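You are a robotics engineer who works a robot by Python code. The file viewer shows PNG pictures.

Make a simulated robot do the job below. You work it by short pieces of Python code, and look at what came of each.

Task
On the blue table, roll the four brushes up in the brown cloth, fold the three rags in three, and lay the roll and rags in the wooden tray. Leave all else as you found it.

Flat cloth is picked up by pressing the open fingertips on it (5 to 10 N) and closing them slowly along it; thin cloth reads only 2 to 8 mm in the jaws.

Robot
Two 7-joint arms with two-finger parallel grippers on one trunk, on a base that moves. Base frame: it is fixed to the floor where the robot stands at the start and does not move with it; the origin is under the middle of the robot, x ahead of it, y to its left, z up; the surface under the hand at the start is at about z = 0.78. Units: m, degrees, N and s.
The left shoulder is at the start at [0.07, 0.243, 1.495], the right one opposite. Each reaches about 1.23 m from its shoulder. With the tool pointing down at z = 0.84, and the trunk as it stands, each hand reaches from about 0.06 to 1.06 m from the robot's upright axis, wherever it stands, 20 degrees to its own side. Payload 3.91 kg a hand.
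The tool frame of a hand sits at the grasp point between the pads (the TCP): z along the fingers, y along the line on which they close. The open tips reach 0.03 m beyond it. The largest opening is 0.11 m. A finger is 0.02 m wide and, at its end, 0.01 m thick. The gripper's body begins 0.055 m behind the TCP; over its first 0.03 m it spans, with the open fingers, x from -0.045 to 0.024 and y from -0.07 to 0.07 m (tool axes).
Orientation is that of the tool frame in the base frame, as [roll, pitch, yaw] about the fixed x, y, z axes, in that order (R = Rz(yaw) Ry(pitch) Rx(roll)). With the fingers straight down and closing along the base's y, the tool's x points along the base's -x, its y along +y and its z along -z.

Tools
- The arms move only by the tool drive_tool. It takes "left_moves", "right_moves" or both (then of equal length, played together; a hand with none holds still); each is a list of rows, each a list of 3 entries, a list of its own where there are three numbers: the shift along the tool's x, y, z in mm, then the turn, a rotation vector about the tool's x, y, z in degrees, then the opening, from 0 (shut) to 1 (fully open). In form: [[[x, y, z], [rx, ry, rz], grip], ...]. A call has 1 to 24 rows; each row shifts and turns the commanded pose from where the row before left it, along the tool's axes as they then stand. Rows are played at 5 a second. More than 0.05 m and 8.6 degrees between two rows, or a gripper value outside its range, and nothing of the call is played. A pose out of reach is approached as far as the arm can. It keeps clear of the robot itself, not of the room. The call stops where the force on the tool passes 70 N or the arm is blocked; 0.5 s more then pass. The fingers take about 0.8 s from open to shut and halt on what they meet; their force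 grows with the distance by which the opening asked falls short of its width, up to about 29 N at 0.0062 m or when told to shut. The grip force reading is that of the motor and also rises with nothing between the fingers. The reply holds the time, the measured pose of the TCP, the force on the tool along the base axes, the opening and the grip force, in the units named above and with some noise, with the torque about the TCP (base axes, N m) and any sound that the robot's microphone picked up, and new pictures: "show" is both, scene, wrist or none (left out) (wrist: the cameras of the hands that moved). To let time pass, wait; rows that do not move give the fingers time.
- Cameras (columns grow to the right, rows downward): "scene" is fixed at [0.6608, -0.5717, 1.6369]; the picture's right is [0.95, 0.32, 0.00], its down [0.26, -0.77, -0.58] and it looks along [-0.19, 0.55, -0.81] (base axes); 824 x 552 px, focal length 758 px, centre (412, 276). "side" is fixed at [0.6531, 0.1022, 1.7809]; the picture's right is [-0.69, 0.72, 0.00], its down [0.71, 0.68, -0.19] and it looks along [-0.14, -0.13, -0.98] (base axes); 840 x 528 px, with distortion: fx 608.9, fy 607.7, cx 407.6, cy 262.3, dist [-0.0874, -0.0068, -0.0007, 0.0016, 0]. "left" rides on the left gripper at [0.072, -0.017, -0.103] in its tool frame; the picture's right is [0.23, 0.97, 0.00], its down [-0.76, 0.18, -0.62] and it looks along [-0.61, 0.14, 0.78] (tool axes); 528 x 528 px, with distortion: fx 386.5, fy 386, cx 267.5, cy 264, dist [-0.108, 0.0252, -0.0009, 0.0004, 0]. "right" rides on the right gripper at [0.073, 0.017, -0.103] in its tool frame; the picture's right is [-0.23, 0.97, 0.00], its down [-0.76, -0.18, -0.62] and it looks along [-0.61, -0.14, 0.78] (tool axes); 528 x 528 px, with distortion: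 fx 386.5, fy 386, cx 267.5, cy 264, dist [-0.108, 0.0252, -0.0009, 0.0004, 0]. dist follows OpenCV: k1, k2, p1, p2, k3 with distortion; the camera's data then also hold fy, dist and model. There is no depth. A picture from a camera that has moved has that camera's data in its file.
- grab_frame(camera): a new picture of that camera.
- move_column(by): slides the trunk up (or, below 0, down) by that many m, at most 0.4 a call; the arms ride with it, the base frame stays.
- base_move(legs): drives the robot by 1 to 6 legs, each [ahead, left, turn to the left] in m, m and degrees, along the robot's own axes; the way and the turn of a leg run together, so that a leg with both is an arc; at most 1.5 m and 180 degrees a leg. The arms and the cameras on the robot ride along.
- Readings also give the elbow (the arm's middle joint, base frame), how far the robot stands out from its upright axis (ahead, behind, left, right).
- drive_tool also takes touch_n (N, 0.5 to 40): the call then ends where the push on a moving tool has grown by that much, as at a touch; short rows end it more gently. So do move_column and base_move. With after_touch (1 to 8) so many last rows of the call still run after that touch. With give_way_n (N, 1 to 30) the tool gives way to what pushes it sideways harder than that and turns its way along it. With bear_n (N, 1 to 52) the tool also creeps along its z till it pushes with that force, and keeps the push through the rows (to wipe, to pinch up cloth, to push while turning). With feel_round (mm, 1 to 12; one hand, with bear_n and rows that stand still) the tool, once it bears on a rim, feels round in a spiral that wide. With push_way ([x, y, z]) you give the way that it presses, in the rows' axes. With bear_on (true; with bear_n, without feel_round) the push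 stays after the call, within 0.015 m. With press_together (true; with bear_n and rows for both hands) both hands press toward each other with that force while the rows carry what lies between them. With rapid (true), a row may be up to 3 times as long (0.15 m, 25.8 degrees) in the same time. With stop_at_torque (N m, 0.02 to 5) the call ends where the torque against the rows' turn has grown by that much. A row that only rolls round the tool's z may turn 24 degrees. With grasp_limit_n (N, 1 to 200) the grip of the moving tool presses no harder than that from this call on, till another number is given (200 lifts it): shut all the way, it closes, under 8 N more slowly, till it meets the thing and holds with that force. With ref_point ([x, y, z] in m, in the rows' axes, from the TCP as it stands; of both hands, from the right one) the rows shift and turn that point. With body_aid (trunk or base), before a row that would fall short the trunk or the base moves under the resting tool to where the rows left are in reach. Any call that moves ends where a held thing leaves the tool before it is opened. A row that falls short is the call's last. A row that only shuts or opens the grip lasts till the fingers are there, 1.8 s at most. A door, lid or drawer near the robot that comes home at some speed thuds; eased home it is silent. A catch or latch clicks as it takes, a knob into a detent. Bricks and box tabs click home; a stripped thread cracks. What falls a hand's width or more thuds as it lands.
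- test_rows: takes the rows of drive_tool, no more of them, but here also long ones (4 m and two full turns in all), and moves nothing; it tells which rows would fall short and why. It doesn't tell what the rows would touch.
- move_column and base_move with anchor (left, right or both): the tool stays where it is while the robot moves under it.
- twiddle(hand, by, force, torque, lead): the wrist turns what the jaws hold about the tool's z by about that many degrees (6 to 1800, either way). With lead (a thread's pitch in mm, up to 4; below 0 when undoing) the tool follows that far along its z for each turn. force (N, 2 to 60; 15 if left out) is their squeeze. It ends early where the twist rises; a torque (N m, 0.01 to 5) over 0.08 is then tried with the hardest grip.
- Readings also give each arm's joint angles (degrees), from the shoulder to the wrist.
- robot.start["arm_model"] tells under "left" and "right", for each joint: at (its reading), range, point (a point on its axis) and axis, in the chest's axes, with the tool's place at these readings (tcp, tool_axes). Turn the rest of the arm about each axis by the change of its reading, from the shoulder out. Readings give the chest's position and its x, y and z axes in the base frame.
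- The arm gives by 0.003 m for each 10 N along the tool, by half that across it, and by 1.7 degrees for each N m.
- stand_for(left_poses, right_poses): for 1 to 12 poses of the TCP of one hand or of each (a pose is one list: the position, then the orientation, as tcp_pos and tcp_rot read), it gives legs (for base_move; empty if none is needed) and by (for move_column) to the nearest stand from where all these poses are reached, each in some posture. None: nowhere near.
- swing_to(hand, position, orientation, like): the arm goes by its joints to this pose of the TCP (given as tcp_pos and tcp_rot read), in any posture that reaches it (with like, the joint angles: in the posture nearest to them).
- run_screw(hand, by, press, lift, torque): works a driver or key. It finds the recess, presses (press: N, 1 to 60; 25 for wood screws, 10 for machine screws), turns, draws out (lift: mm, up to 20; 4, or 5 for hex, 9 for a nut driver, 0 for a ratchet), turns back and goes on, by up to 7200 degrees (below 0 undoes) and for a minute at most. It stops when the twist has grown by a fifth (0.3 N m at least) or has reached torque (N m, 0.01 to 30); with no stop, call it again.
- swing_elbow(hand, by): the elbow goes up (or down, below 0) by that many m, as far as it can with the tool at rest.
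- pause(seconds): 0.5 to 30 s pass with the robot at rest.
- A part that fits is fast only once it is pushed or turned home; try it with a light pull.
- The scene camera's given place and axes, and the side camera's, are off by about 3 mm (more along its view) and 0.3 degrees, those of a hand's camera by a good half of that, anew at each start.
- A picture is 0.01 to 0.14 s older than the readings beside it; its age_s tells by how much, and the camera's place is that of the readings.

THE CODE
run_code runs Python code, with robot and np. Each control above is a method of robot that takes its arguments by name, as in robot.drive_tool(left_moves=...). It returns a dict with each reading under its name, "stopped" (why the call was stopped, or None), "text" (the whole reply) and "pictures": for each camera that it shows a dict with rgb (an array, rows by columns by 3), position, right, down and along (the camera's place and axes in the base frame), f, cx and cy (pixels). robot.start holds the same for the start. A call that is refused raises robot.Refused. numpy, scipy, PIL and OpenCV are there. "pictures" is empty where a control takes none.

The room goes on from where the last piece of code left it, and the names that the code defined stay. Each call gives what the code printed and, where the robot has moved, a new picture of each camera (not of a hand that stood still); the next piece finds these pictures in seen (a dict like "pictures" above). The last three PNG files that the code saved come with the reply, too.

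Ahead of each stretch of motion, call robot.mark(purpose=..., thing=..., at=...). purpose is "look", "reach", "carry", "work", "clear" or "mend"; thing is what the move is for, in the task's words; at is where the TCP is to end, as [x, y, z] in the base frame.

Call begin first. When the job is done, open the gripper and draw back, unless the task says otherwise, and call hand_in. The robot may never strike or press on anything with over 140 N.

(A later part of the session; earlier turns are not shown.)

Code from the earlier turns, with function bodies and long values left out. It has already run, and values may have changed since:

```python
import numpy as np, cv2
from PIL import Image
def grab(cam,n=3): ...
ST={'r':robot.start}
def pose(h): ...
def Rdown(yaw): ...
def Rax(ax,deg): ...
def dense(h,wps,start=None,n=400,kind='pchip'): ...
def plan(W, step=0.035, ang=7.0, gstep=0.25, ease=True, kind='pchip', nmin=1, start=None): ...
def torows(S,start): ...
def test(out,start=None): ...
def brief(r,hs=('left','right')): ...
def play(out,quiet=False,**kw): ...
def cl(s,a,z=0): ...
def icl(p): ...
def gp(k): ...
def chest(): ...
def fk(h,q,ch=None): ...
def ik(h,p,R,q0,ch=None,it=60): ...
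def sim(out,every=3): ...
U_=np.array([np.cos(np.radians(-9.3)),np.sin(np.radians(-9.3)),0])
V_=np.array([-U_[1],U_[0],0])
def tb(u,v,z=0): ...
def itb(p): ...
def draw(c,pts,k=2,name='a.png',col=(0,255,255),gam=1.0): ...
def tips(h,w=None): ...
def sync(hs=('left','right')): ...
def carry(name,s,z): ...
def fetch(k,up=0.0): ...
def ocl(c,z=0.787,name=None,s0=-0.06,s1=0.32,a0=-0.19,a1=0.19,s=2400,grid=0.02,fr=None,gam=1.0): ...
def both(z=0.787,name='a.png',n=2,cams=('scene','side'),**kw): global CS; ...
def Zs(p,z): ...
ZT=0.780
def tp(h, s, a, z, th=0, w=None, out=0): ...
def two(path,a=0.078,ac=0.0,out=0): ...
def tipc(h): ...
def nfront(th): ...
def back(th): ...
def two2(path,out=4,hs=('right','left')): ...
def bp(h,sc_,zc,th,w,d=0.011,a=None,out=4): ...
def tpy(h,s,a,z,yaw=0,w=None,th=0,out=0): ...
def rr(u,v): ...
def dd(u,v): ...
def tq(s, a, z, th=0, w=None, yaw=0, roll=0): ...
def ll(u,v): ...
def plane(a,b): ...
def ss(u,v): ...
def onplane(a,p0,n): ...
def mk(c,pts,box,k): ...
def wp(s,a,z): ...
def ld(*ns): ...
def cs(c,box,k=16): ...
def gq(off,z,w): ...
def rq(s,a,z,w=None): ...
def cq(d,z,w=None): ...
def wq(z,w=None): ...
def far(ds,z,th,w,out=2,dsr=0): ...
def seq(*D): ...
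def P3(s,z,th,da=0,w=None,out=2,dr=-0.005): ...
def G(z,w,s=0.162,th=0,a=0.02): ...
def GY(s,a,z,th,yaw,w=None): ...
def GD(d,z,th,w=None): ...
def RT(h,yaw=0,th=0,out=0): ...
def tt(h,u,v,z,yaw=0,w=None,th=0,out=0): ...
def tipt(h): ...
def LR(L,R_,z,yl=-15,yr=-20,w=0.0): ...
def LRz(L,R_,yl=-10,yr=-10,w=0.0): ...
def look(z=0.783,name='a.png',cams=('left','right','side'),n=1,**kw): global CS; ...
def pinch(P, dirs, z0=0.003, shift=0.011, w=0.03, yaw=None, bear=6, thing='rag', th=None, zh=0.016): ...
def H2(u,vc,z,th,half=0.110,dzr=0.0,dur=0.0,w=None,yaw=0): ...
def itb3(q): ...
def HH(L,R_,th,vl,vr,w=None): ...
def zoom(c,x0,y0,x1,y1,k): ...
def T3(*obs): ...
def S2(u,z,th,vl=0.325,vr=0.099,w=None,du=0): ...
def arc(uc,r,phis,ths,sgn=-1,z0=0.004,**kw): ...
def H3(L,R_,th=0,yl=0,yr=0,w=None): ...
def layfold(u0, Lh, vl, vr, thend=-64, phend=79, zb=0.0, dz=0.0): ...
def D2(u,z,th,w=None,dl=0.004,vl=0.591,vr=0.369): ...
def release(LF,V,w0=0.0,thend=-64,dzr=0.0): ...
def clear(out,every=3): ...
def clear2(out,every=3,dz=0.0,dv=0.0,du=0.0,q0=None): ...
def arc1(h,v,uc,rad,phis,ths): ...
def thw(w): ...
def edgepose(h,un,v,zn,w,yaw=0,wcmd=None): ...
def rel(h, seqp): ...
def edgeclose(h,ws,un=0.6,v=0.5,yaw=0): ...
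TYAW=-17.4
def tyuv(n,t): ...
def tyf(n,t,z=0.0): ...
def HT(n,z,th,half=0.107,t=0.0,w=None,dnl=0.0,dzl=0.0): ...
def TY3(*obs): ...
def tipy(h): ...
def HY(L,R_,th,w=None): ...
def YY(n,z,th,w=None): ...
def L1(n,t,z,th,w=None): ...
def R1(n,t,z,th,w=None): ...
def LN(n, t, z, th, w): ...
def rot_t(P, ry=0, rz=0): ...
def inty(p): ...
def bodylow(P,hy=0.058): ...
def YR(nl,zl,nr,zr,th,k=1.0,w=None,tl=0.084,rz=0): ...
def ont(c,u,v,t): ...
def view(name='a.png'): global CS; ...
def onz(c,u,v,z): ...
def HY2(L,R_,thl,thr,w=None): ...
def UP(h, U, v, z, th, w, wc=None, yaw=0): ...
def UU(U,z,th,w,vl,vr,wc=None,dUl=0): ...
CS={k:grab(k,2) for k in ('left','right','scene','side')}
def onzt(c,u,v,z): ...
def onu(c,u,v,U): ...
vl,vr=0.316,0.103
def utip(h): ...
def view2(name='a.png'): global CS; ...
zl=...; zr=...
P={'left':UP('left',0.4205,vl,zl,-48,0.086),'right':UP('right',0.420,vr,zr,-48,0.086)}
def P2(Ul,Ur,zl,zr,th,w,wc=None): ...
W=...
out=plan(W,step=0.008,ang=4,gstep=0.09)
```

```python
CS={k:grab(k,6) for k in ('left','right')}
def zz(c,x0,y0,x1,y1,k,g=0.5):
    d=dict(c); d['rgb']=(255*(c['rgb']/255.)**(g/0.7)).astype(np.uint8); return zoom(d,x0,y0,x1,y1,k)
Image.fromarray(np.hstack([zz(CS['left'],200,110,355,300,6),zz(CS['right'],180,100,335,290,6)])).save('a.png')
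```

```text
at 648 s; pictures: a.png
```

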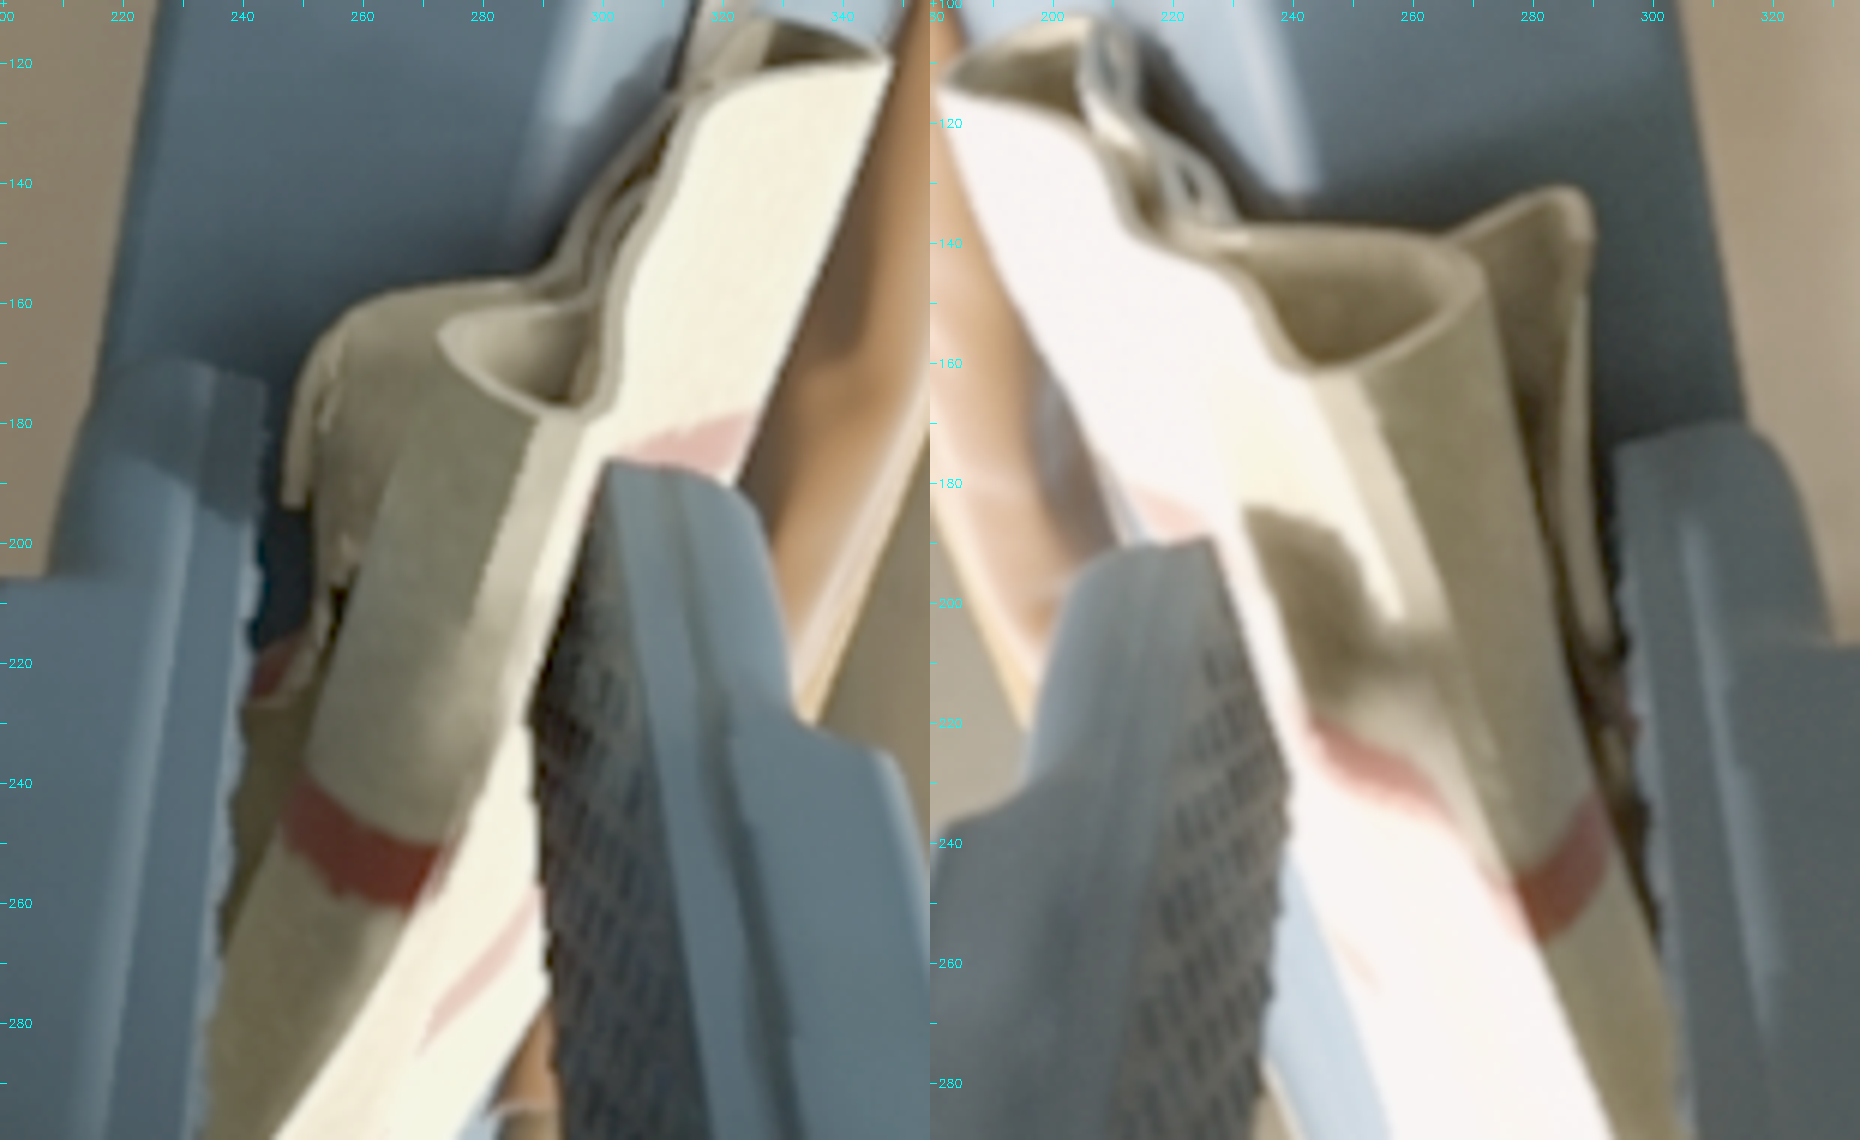

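```python
W=seq(P2(0.4115,0.412,0.006,0.005,-74,0.004,0.0))
robot.mark(purpose='work',thing='beige rag',at=list(W['left'][-1][0]))
out=plan(W,ease=False,nmin=5)
for h in out: out[h]=out[h]+[out[h][-1]]
r=play(out)
print(utip('left'),utip('right'))
view2()
```

```text
err left [ 0.3 -0.7 -0.2] 0.42
  err right [1.1 0.6 1.3] 0.36
t 649.8 stopped: None
  left pos [0.4285, 0.2494, 0.7921] rot [106.4, 0.1, 80.6] F [-0.9, 0.2, 0.7] w 0.0042 gf 28.7 elb [0.425, 0.726, 0.989] q [31.8, 33.8, -111.7, 118.8, -52.1, -99.6, 16.3]
  right pos [0.3953, 0.0404, 0.7926] rot [-106.3, 0.2, -99.3] F [0.2, 0.0, 2.6] w 0.0038 gf 28.8 elb [0.145, -0.388, 1.037] q [20.7, 49.3, -99.3, 122.5, -59.8, -87.0, 18.1]
  > left joints allow a turn about the tool's z of: [200.0, -170.0]
  > right joints allow a turn about the tool's z of: [160.0, -210.0]
(array([0.4119, 0.3153, 0.0056]), array([0.4108, 0.3153, 0.0016])) (array([0.4129, 0.1038, 0.006 ]), array([0.4118, 0.1038, 0.0024]))
at 650 s; pictures: scene, right, left, side, a.png
```

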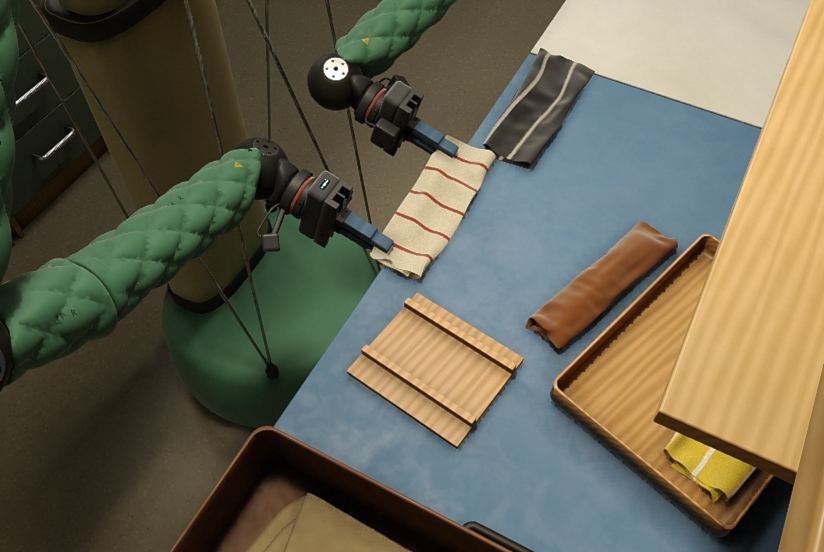

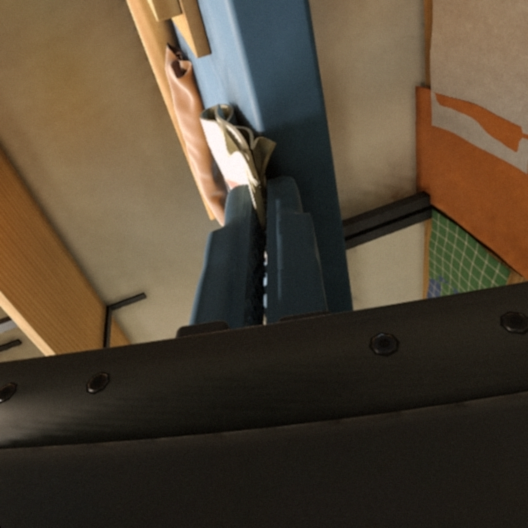

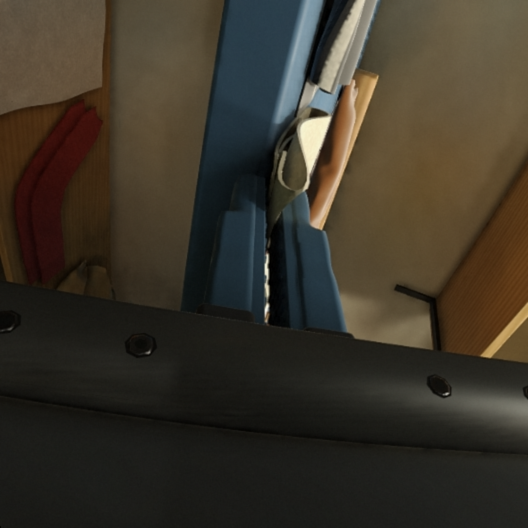

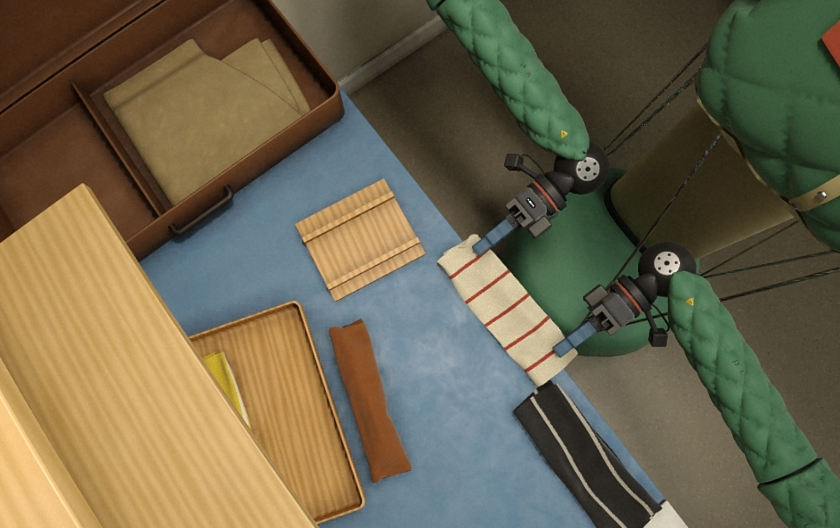

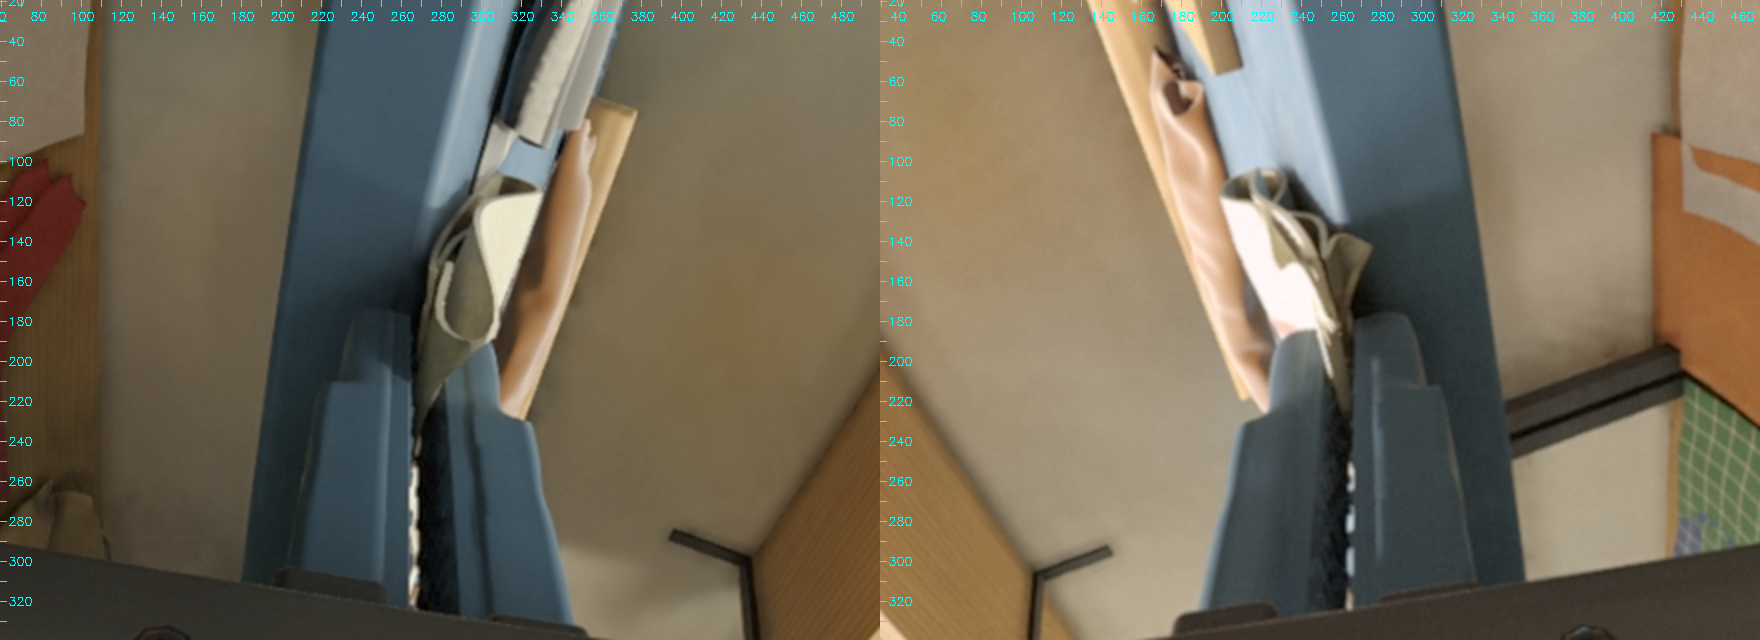

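```python
print(tipt('left'),tipt('right'))
Image.fromarray(ocl(CS['side'],0.788,s0=0.36,s1=0.50,a0=0.04,a1=0.38,s=4000,fr=tb,gam=0.8,grid=0.01)).save('c.png')
def PAIR(u,v,z,th,yaw,half,w=None):
    c,s=np.cos(np.radians(yaw)),np.sin(np.radians(yaw))
    return {'left':tt('left',u-s*half,v+c*half,z,yaw=yaw,th=th,w=w),'right':tt('right',u+s*half,v-c*half,z,yaw=yaw,th=th,w=w)}
hf=0.1062
W=seq(PAIR(0.418,0.2095,0.03,-73,0,hf,0.0),PAIR(0.455,0.203,0.085,-70,-1,hf,0.0),PAIR(0.60,0.16,0.115,-64,-5,hf,0.0),HT(0.10,0.112,-60,half=hf-0.001,t=-0.001,w=0.0),HT(0.185,0.095,-58,half=hf-0.001,t=-0.001,w=0.0))
print(TYAW)
out=plan(W,step=0.03)
print(len(out['left']))
clear2(out,every=5); test(out)
```

```text
[0.4113 0.3153 0.0036] [0.4124 0.1038 0.0042]
-17.4
22
left 0 elb [0.304 0.788 0.997] wr [0.204 0.316 0.862] dmin 0.502 s 0.0 [  33.   34. -111.  120.  -51.  -99.   15.] 0.0
left 5 elb [0.365 0.793 1.045] wr [0.312 0.302 0.97 ] dmin 0.431 s 0.0 [  42.   35. -103.  127.  -33.  -94.    7.] 0.0
left 10 elb [0.428 0.772 1.091] wr [0.468 0.282 0.994] dmin 0.349 s 0.925 [ 51.  32. -96. 116. -16. -78.   3.] 0.0
left 15 elb [0.477 0.749 1.139] wr [0.625 0.292 1.   ] dmin 0.211 s 1.0 [ 58.  30. -95. 101.  -6. -57.  -2.] 0.0
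left 20 elb [0.526 0.668 1.161] wr [0.766 0.262 0.993] dmin 0.128 s 0.775 [ 63.  20. -95.  80.   5. -44.  -7.] 0.0
left 21 elb [0.529 0.659 1.162] wr [0.776 0.259 0.992] dmin 0.124 s 0.75 [ 64.  19. -95.  78.   6. -43.  -7.] 0.0
right 0 elb [ 0.206 -0.364  1.043] wr [0.204 0.103 0.862] dmin 0.588 s 0.0 [ 22.  50. -99. 124. -58. -87.  17.] 0.0
right 5 elb [ 0.245 -0.392  1.096] wr [0.303 0.089 0.97 ] dmin 0.511 s 1.0 [ 30.  54. -91. 132. -38. -84.   9.] 0.0
right 10 elb [ 0.291 -0.388  1.123] wr [0.441 0.072 0.994] dmin 0.374 s 1.0 [ 38.  54. -85. 125. -21. -78.   7.] 0.0
right 15 elb [ 0.348 -0.345  1.114] wr [0.57  0.088 1.   ] dmin 0.256 s 1.0 [ 43.  47. -80. 112. -10. -78.   6.] 0.0
right 20 elb [ 0.395 -0.311  1.122] wr [0.703 0.061 0.993] dmin 0.165 s 1.0 [ 49.  43. -78.  96.  -2. -68.   2.] 0.0
right 21 elb [ 0.398 -0.308  1.123] wr [0.713 0.058 0.992] dmin 0.161 s 1.0 [ 49.  42. -78.  94.  -2. -67.   1.] 0.0
every row is in reach
at 650 s; pictures: scene, side, c.png
```

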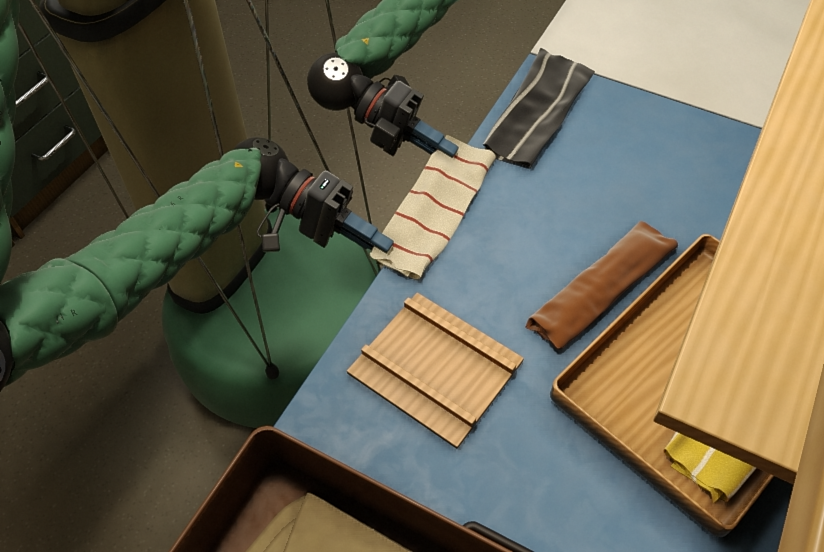

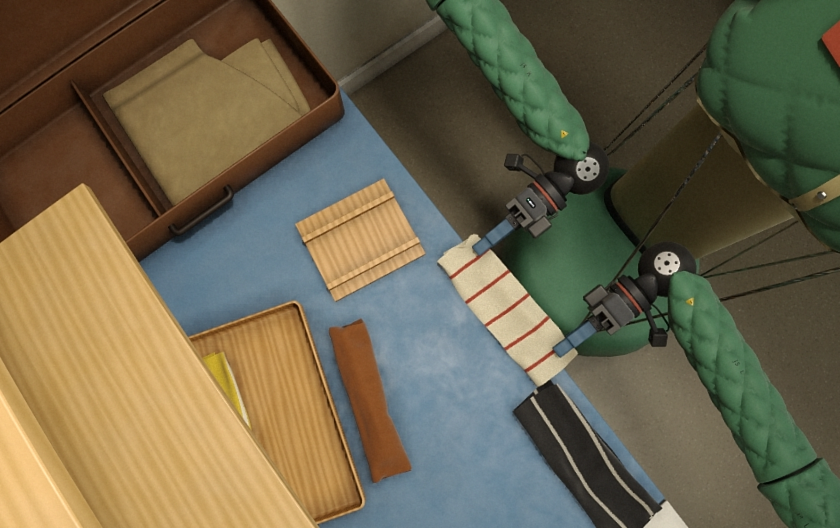

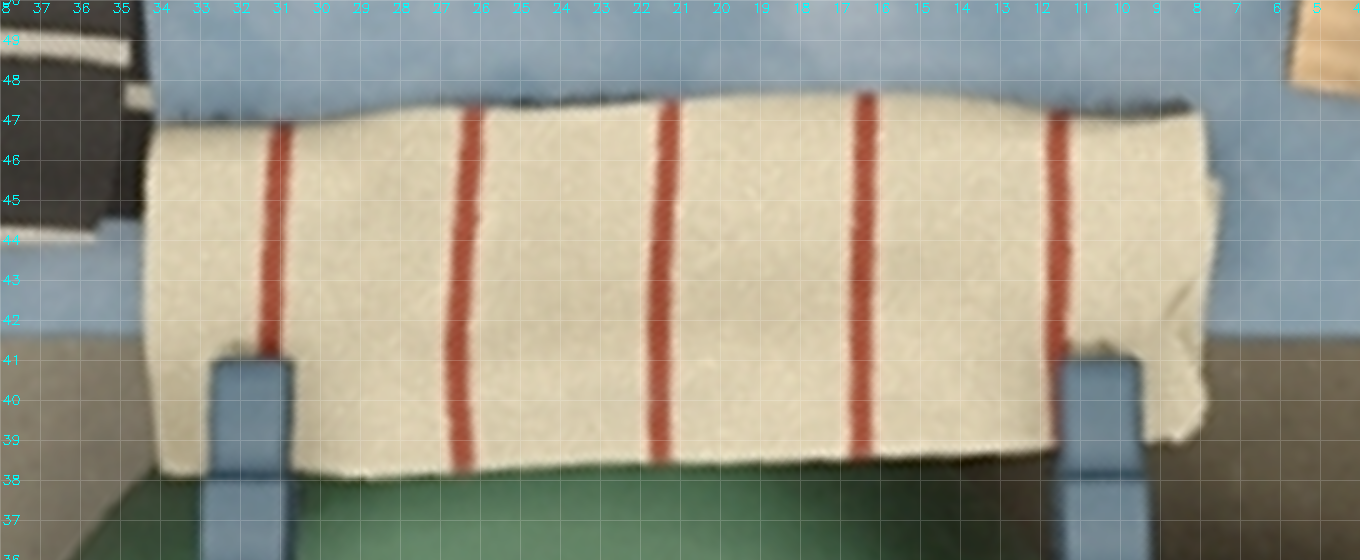

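```python
robot.mark(purpose='carry',thing='beige rag',at=list(W['left'][-1][0]))
r=play(out)
print(tipy('left'),tipy('right'))
view2()
Image.fromarray(zoom(CS['scene'],620,380,790,520,8)).save('b.png')
```

```text
err left [ 0.9  0.2 -0.8] 0.37
  err right [ 1.4 -0.4  0.1] 0.0
t 654.7 stopped: None
  left pos [0.9526, 0.0574, 0.8901] rot [121.7, 0.2, 63.4] F [-0.2, 0.5, 0.8] w 0.0042 gf 28.6 elb [0.633, 0.577, 1.162] q [63.6, 20.7, -95.1, 80.9, 3.9, -44.6, -6.4]
  right pos [0.8585, -0.1312, 0.891] rot [-122.0, 0.0, -116.7] F [0.9, -0.1, 1.1] w 0.0038 gf 28.9 elb [0.342, -0.376, 1.127] q [49.0, 43.3, -77.6, 97.0, -2.3, -68.2, 1.7]
  > left joints allow a turn about the tool's z of: [220.0, -190.0]
  > right joints allow a turn about the tool's z of: [240.0, -220.0]
[0.1859 0.1048 0.0943] [ 0.1864 -0.1059  0.0951]
at 655 s; pictures: scene, right, left, side, a.png, b.png
```

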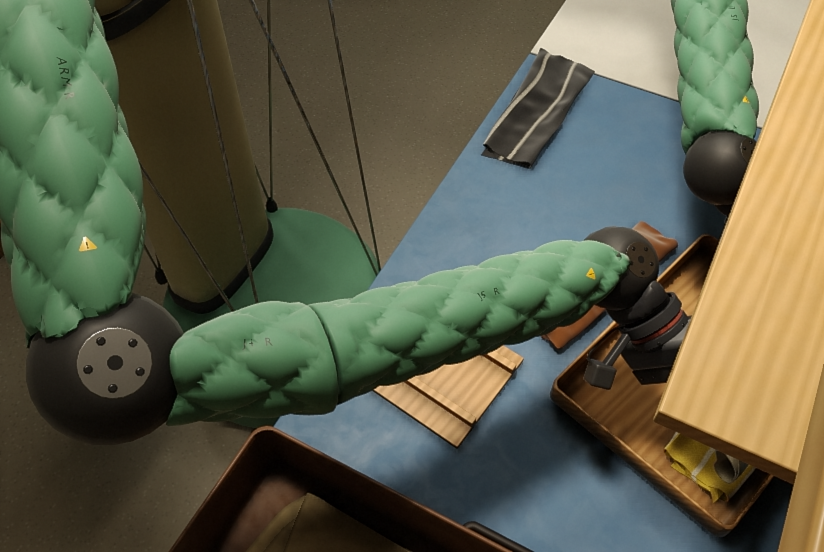

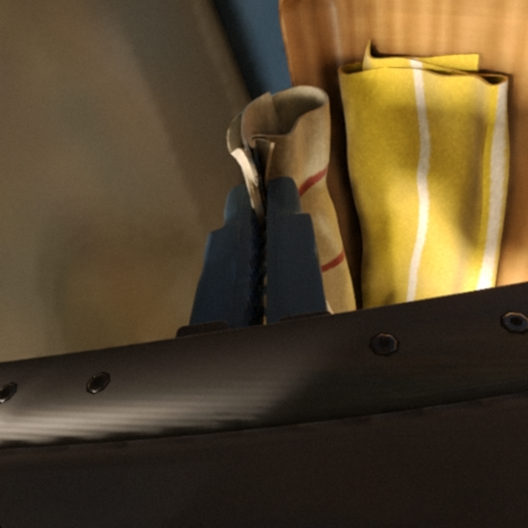

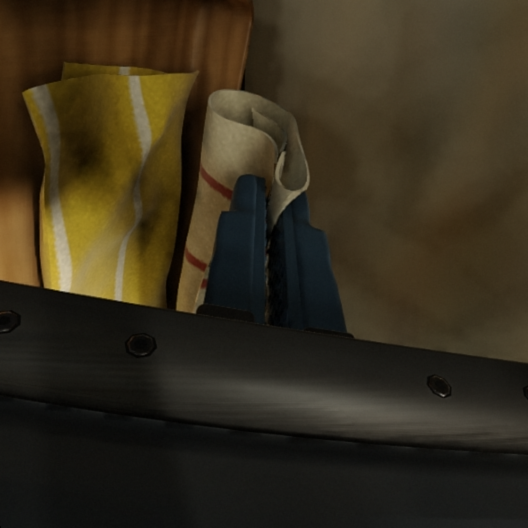

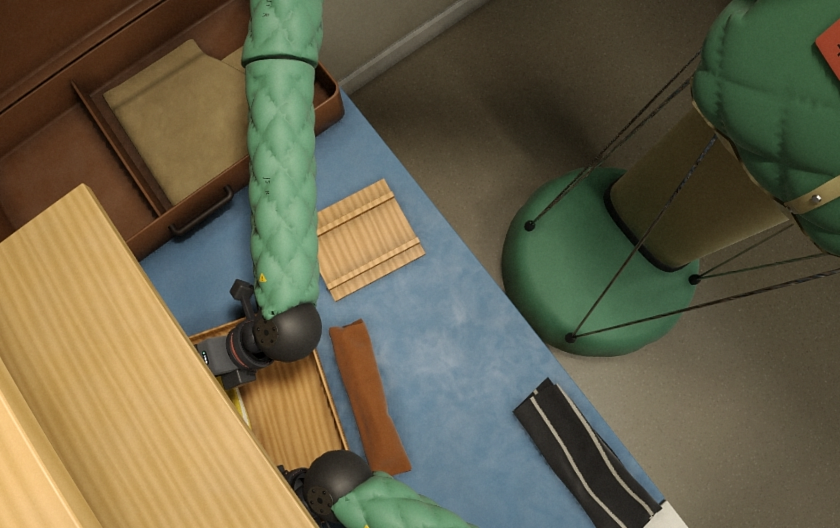

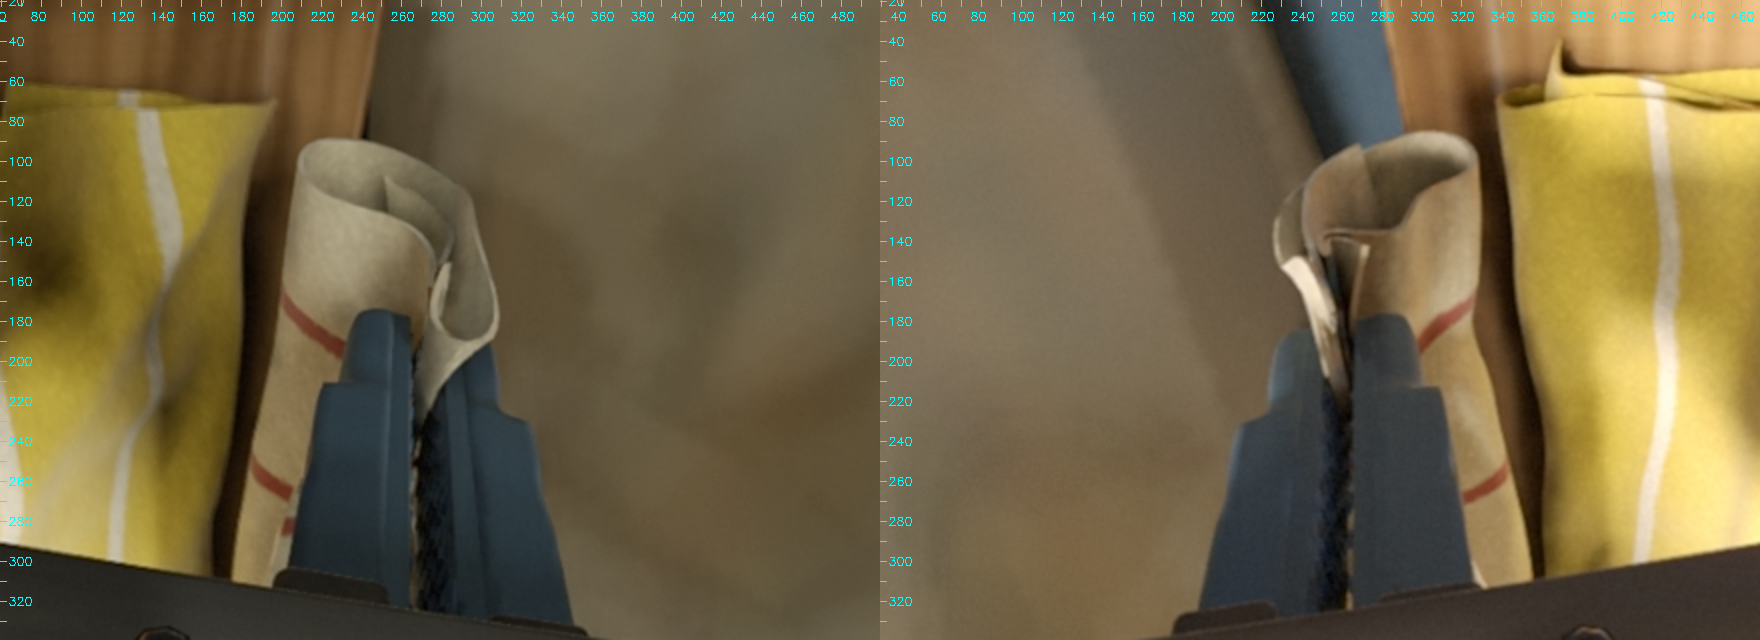

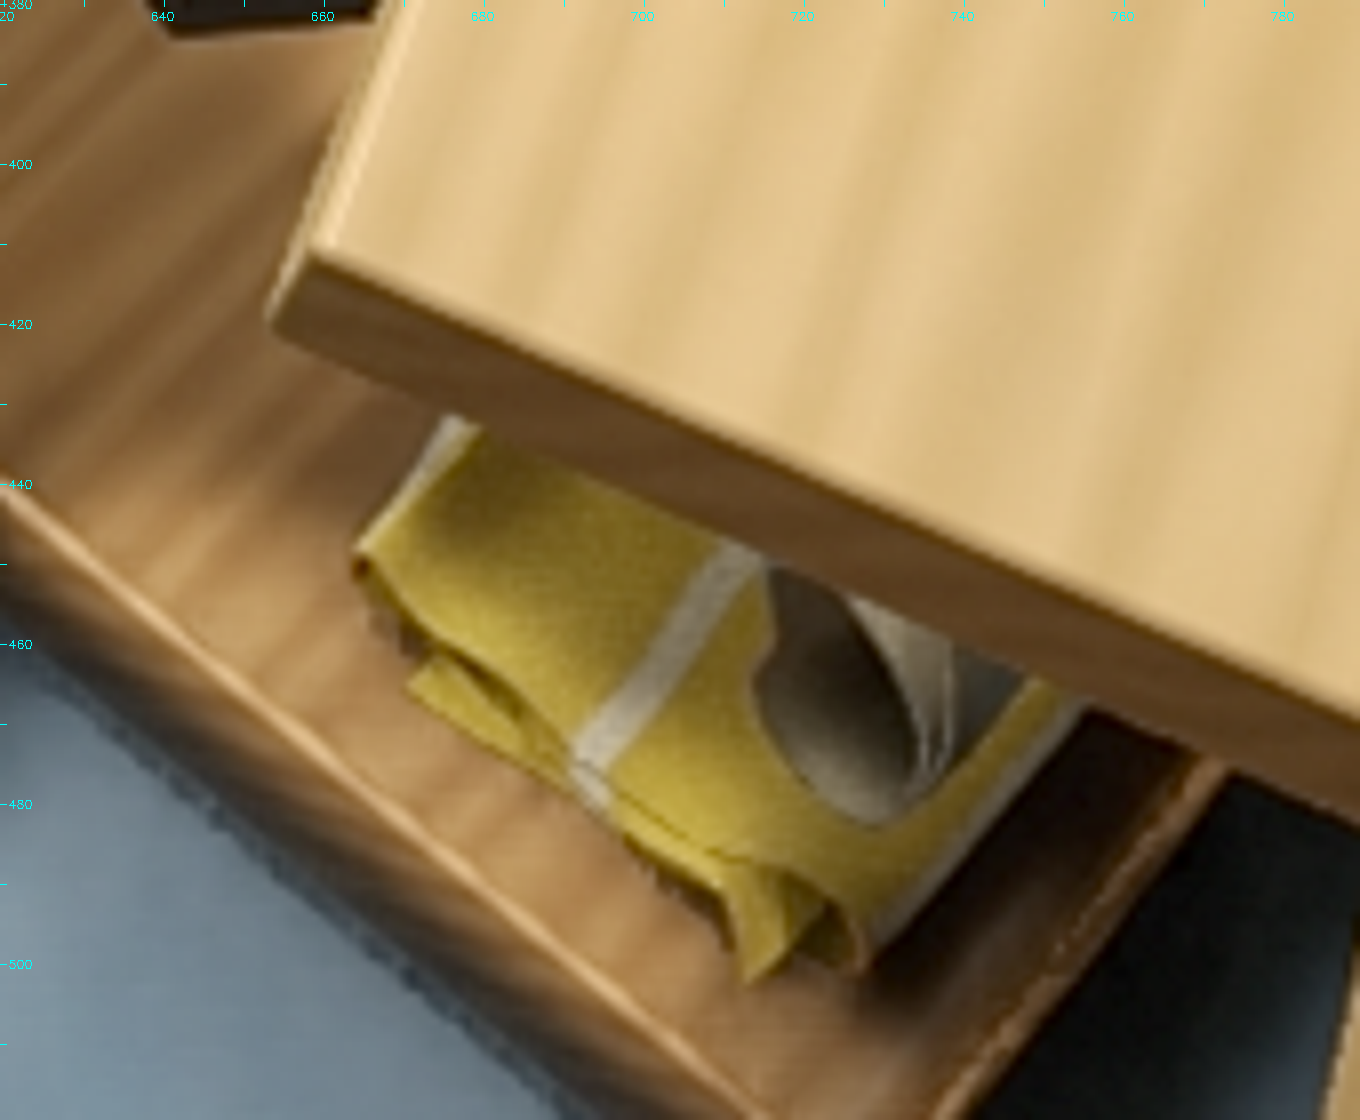

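```python
print(TY3((CS['right'],318,88),(CS['scene'],726,481)),[ont(CS['right'],*p,-0.133) for p in [(300,86),(315,87),(327,100),(268,93),(240,115)]],[ont(CS['left'],*p,0.131) for p in [(230,89),(210,97),(252,107),(290,115)]])
look(0.792,'a.png',cams=('left','right'),s0=0.10,s1=0.28,a0=-0.17,a1=0.17,fr=tyf,grid=0.02)
```

```text
(array([ 0.2103, -0.1308,  0.0453]), [0.0004, 0.0004]) [array([ 0.217, -0.133,  0.05 ]), array([ 0.208, -0.133,  0.049]), array([ 0.187, -0.133,  0.059]), array([ 0.226, -0.133,  0.062]), array([ 0.211, -0.133,  0.085])] [array([0.216, 0.131, 0.048]), array([0.196, 0.131, 0.052]), array([0.204, 0.131, 0.067]), array([0.214, 0.131, 0.08 ])]
at 655 s; pictures: a.png
```

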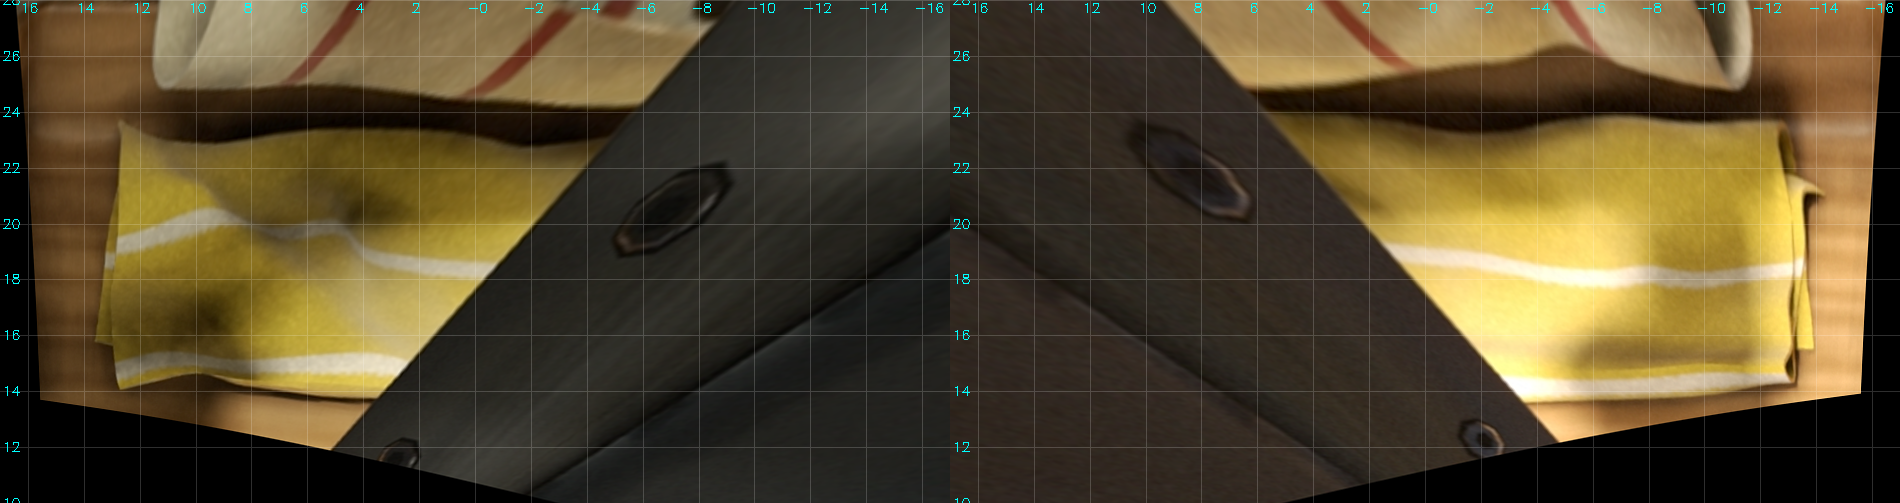

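```python
def HB(n,z,th,w=None,half=None): return HT(n,z,th,half=(half or hf-0.0005),t=-0.0005,w=w)
W=seq(HB(0.176,0.070,-58,0.0),HB(0.157,0.047,-57,0.0),HB(0.136,0.029,-55,0.0))
out=plan(W,step=0.012)
print({h:bodylow(W[h][-1]) for h in W})
robot.mark(purpose='carry',thing='beige rag',at=list(W['left'][-1][0]))
r=play(out)
print(tipy('left'),tipy('right'))
view()
```

```text
{'left': array([0.033, 0.06 , 0.03 ]), 'right': array([ 0.033, -0.061,  0.03 ])}
  err left [ 1.5 -0.2 -1. ] 0.14
  err right [ 1.3 -0.6  0.1] 0.25
t 657.5 stopped: None
  left pos [0.9106, 0.0795, 0.8252] rot [125.0, 0.1, 63.4] F [-0.2, 0.4, 1.0] w 0.0042 gf 29.4 elb [0.614, 0.591, 1.131] q [59.6, 22.0, -96.4, 82.0, 1.9, -45.1, -5.2]
  right pos [0.8154, -0.1098, 0.8263] rot [-125.1, 0.2, -116.6] F [1.2, 0.2, 1.0] w 0.0038 gf 29.5 elb [0.322, -0.366, 1.096] q [44.1, 42.4, -78.2, 96.9, -4.4, -68.0, 4.3]
  > left joints allow a turn about the tool's z of: [220.0, -190.0]
  > right joints allow a turn about the tool's z of: [240.0, -220.0]
[0.1374 0.1057 0.028 ] [ 0.1374 -0.1061  0.029 ]
[0.1374 0.1057 0.028 ] [ 0.1374 -0.1061  0.029 ]
at 658 s; pictures: scene, right, left, side, a.png, b.png
```

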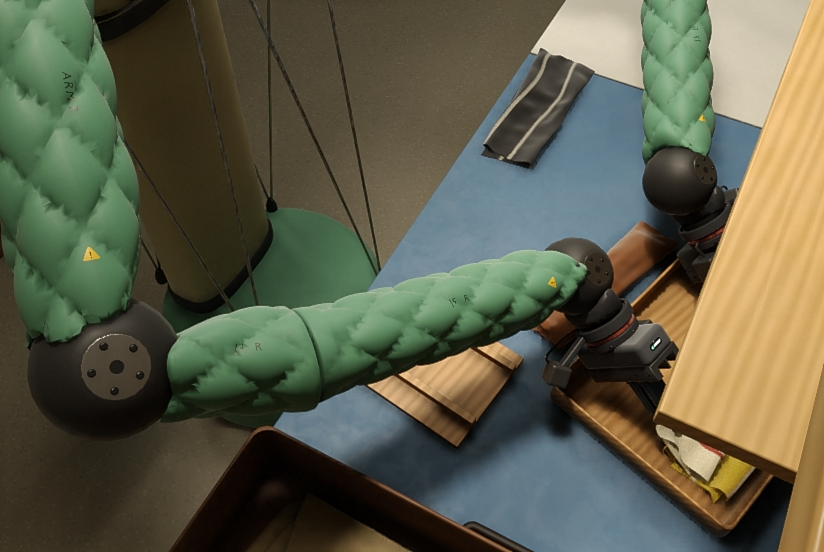

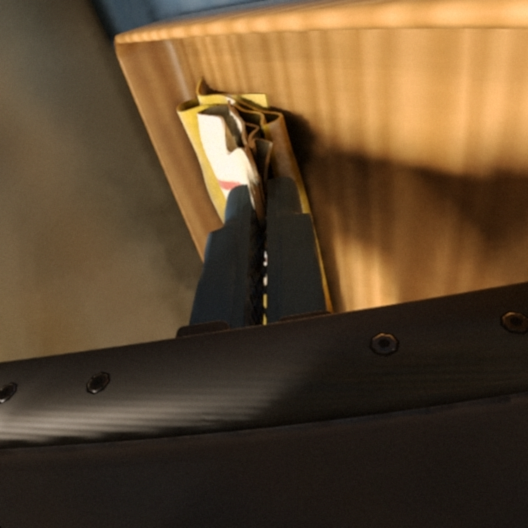

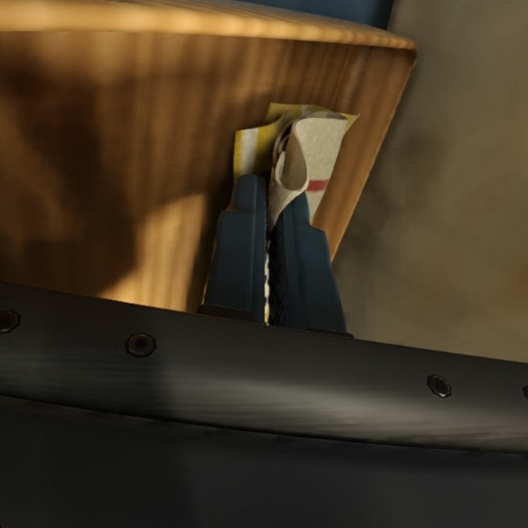

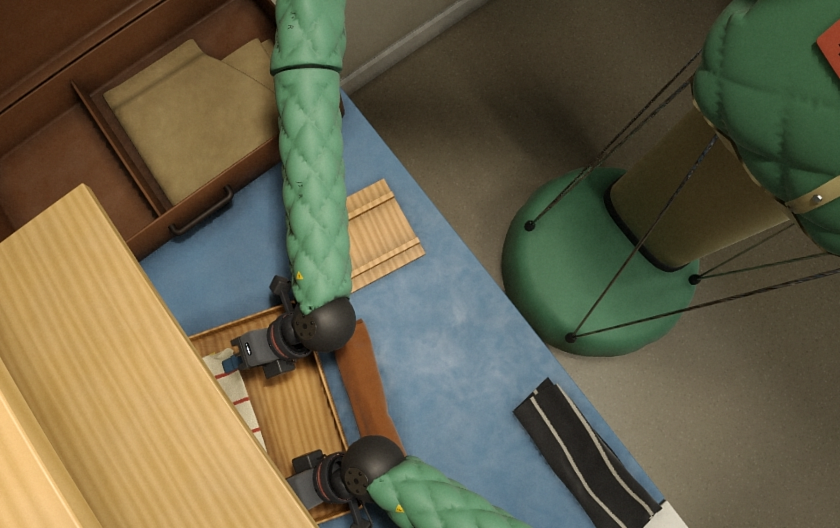

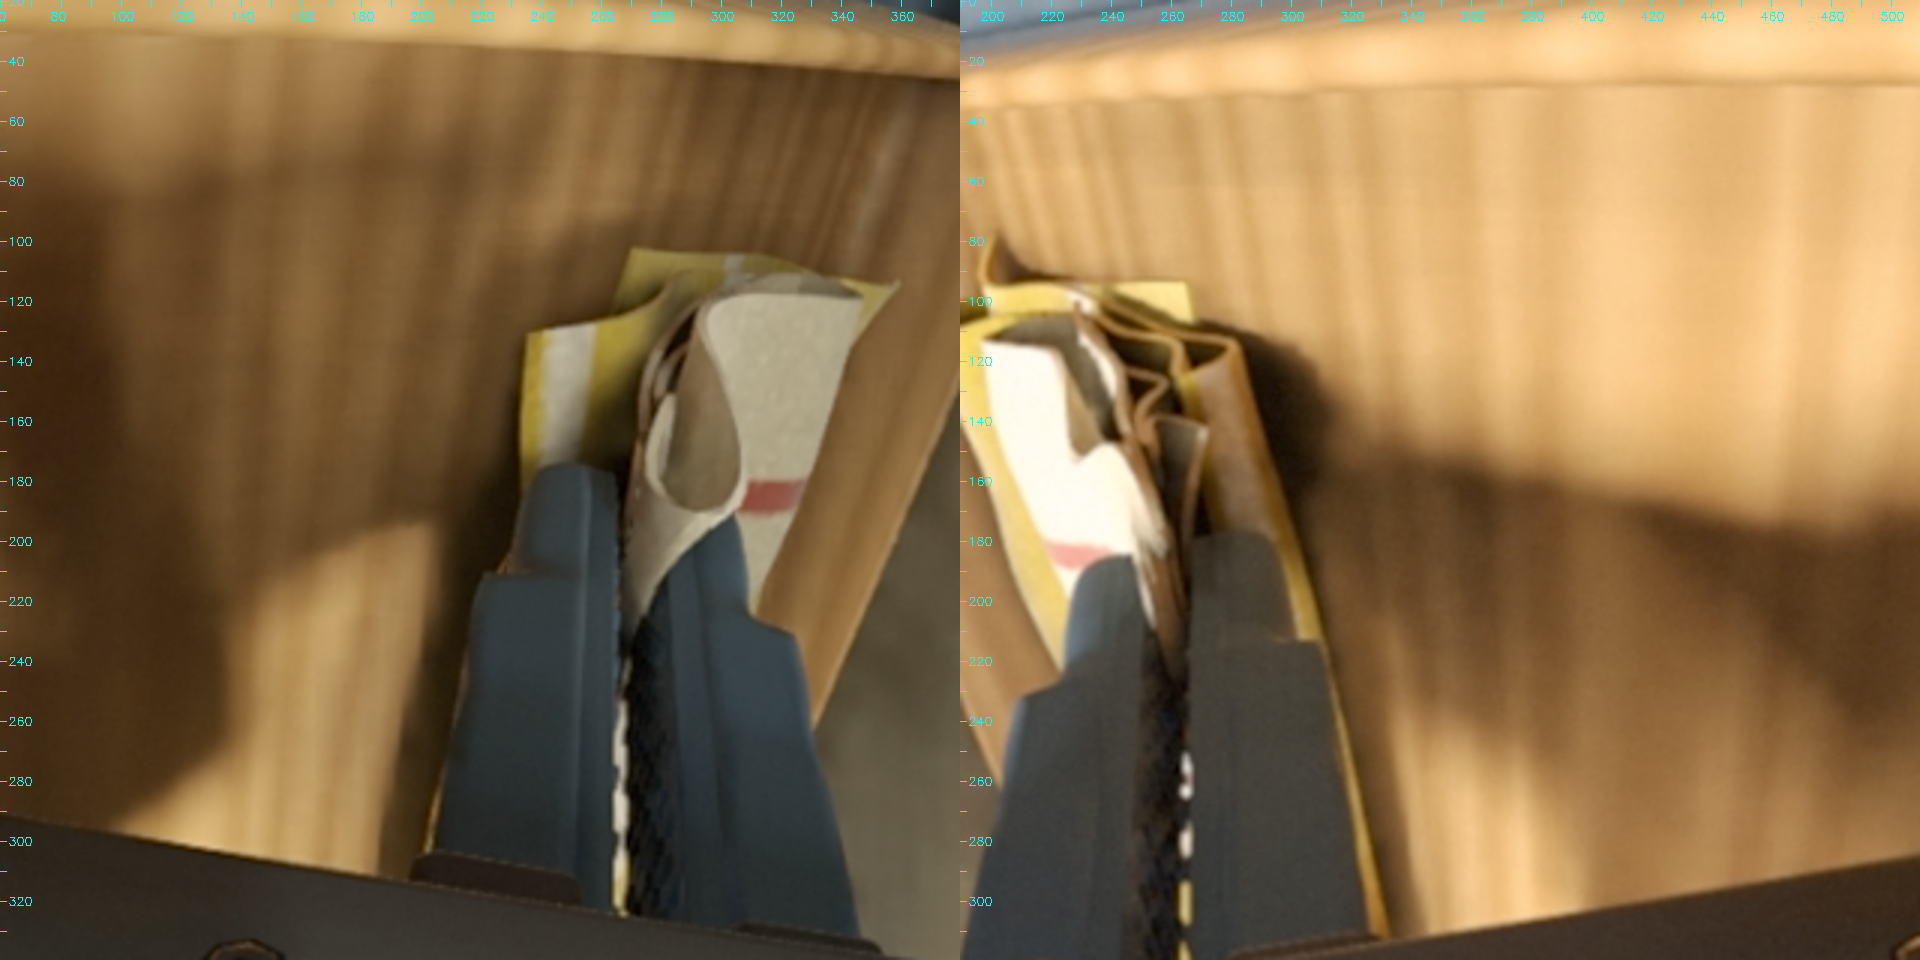

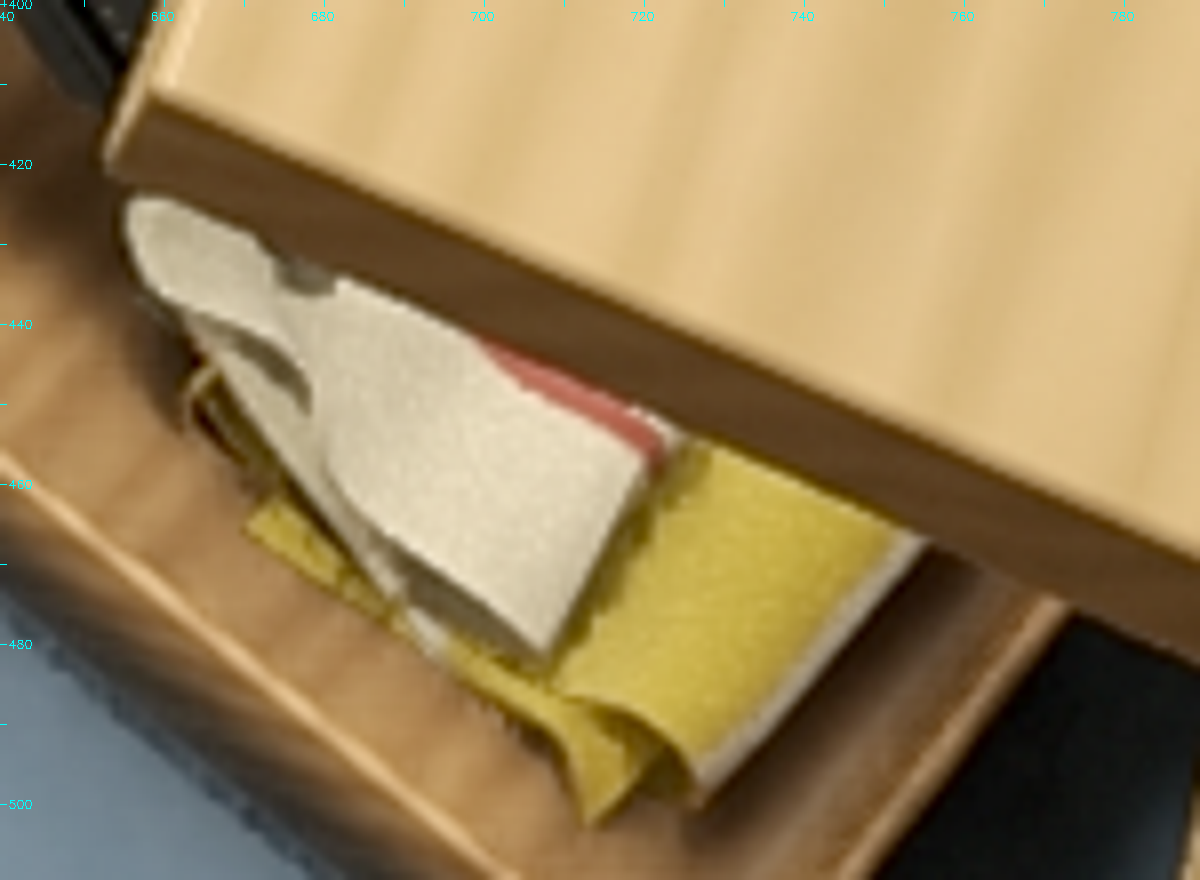

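```python
W=seq(HB(0.136,0.0325,-55,0.013),HB(0.104,0.042,-52,0.014),HB(0.085,0.075,-45,0.016))
out=plan(W,step=0.013,gstep=0.05)
for i in range(0,len(out['left']),2): print({h:bodylow(out[h][i],0.064) for h in out})
robot.mark(purpose='clear',thing='beige rag',at=list(W['left'][-1][0]))
r=play(out,quiet=True)
view()
look(0.795,'c.png',cams=('left','right','side'),s0=0.06,s1=0.26,a0=-0.17,a1=0.17,fr=tyf,grid=0.02)
```

```text
{'left': array([0.03 , 0.06 , 0.026]), 'right': array([ 0.03 , -0.061,  0.026])}
{'left': array([0.03 , 0.06 , 0.029]), 'right': array([ 0.03 , -0.061,  0.029])}
{'left': array([0.007, 0.06 , 0.038]), 'right': array([ 0.007, -0.061,  0.038])}
{'left': array([-0.011,  0.06 ,  0.056]), 'right': array([-0.011, -0.061,  0.056])}
{'left': array([-0.02 ,  0.06 ,  0.083]), 'right': array([-0.02 , -0.061,  0.083])}
[0.0855 0.1056 0.0746] [ 0.0865 -0.1061  0.0754]
at 661 s; pictures: scene, right, left, side, a.png, b.png, c.png
```

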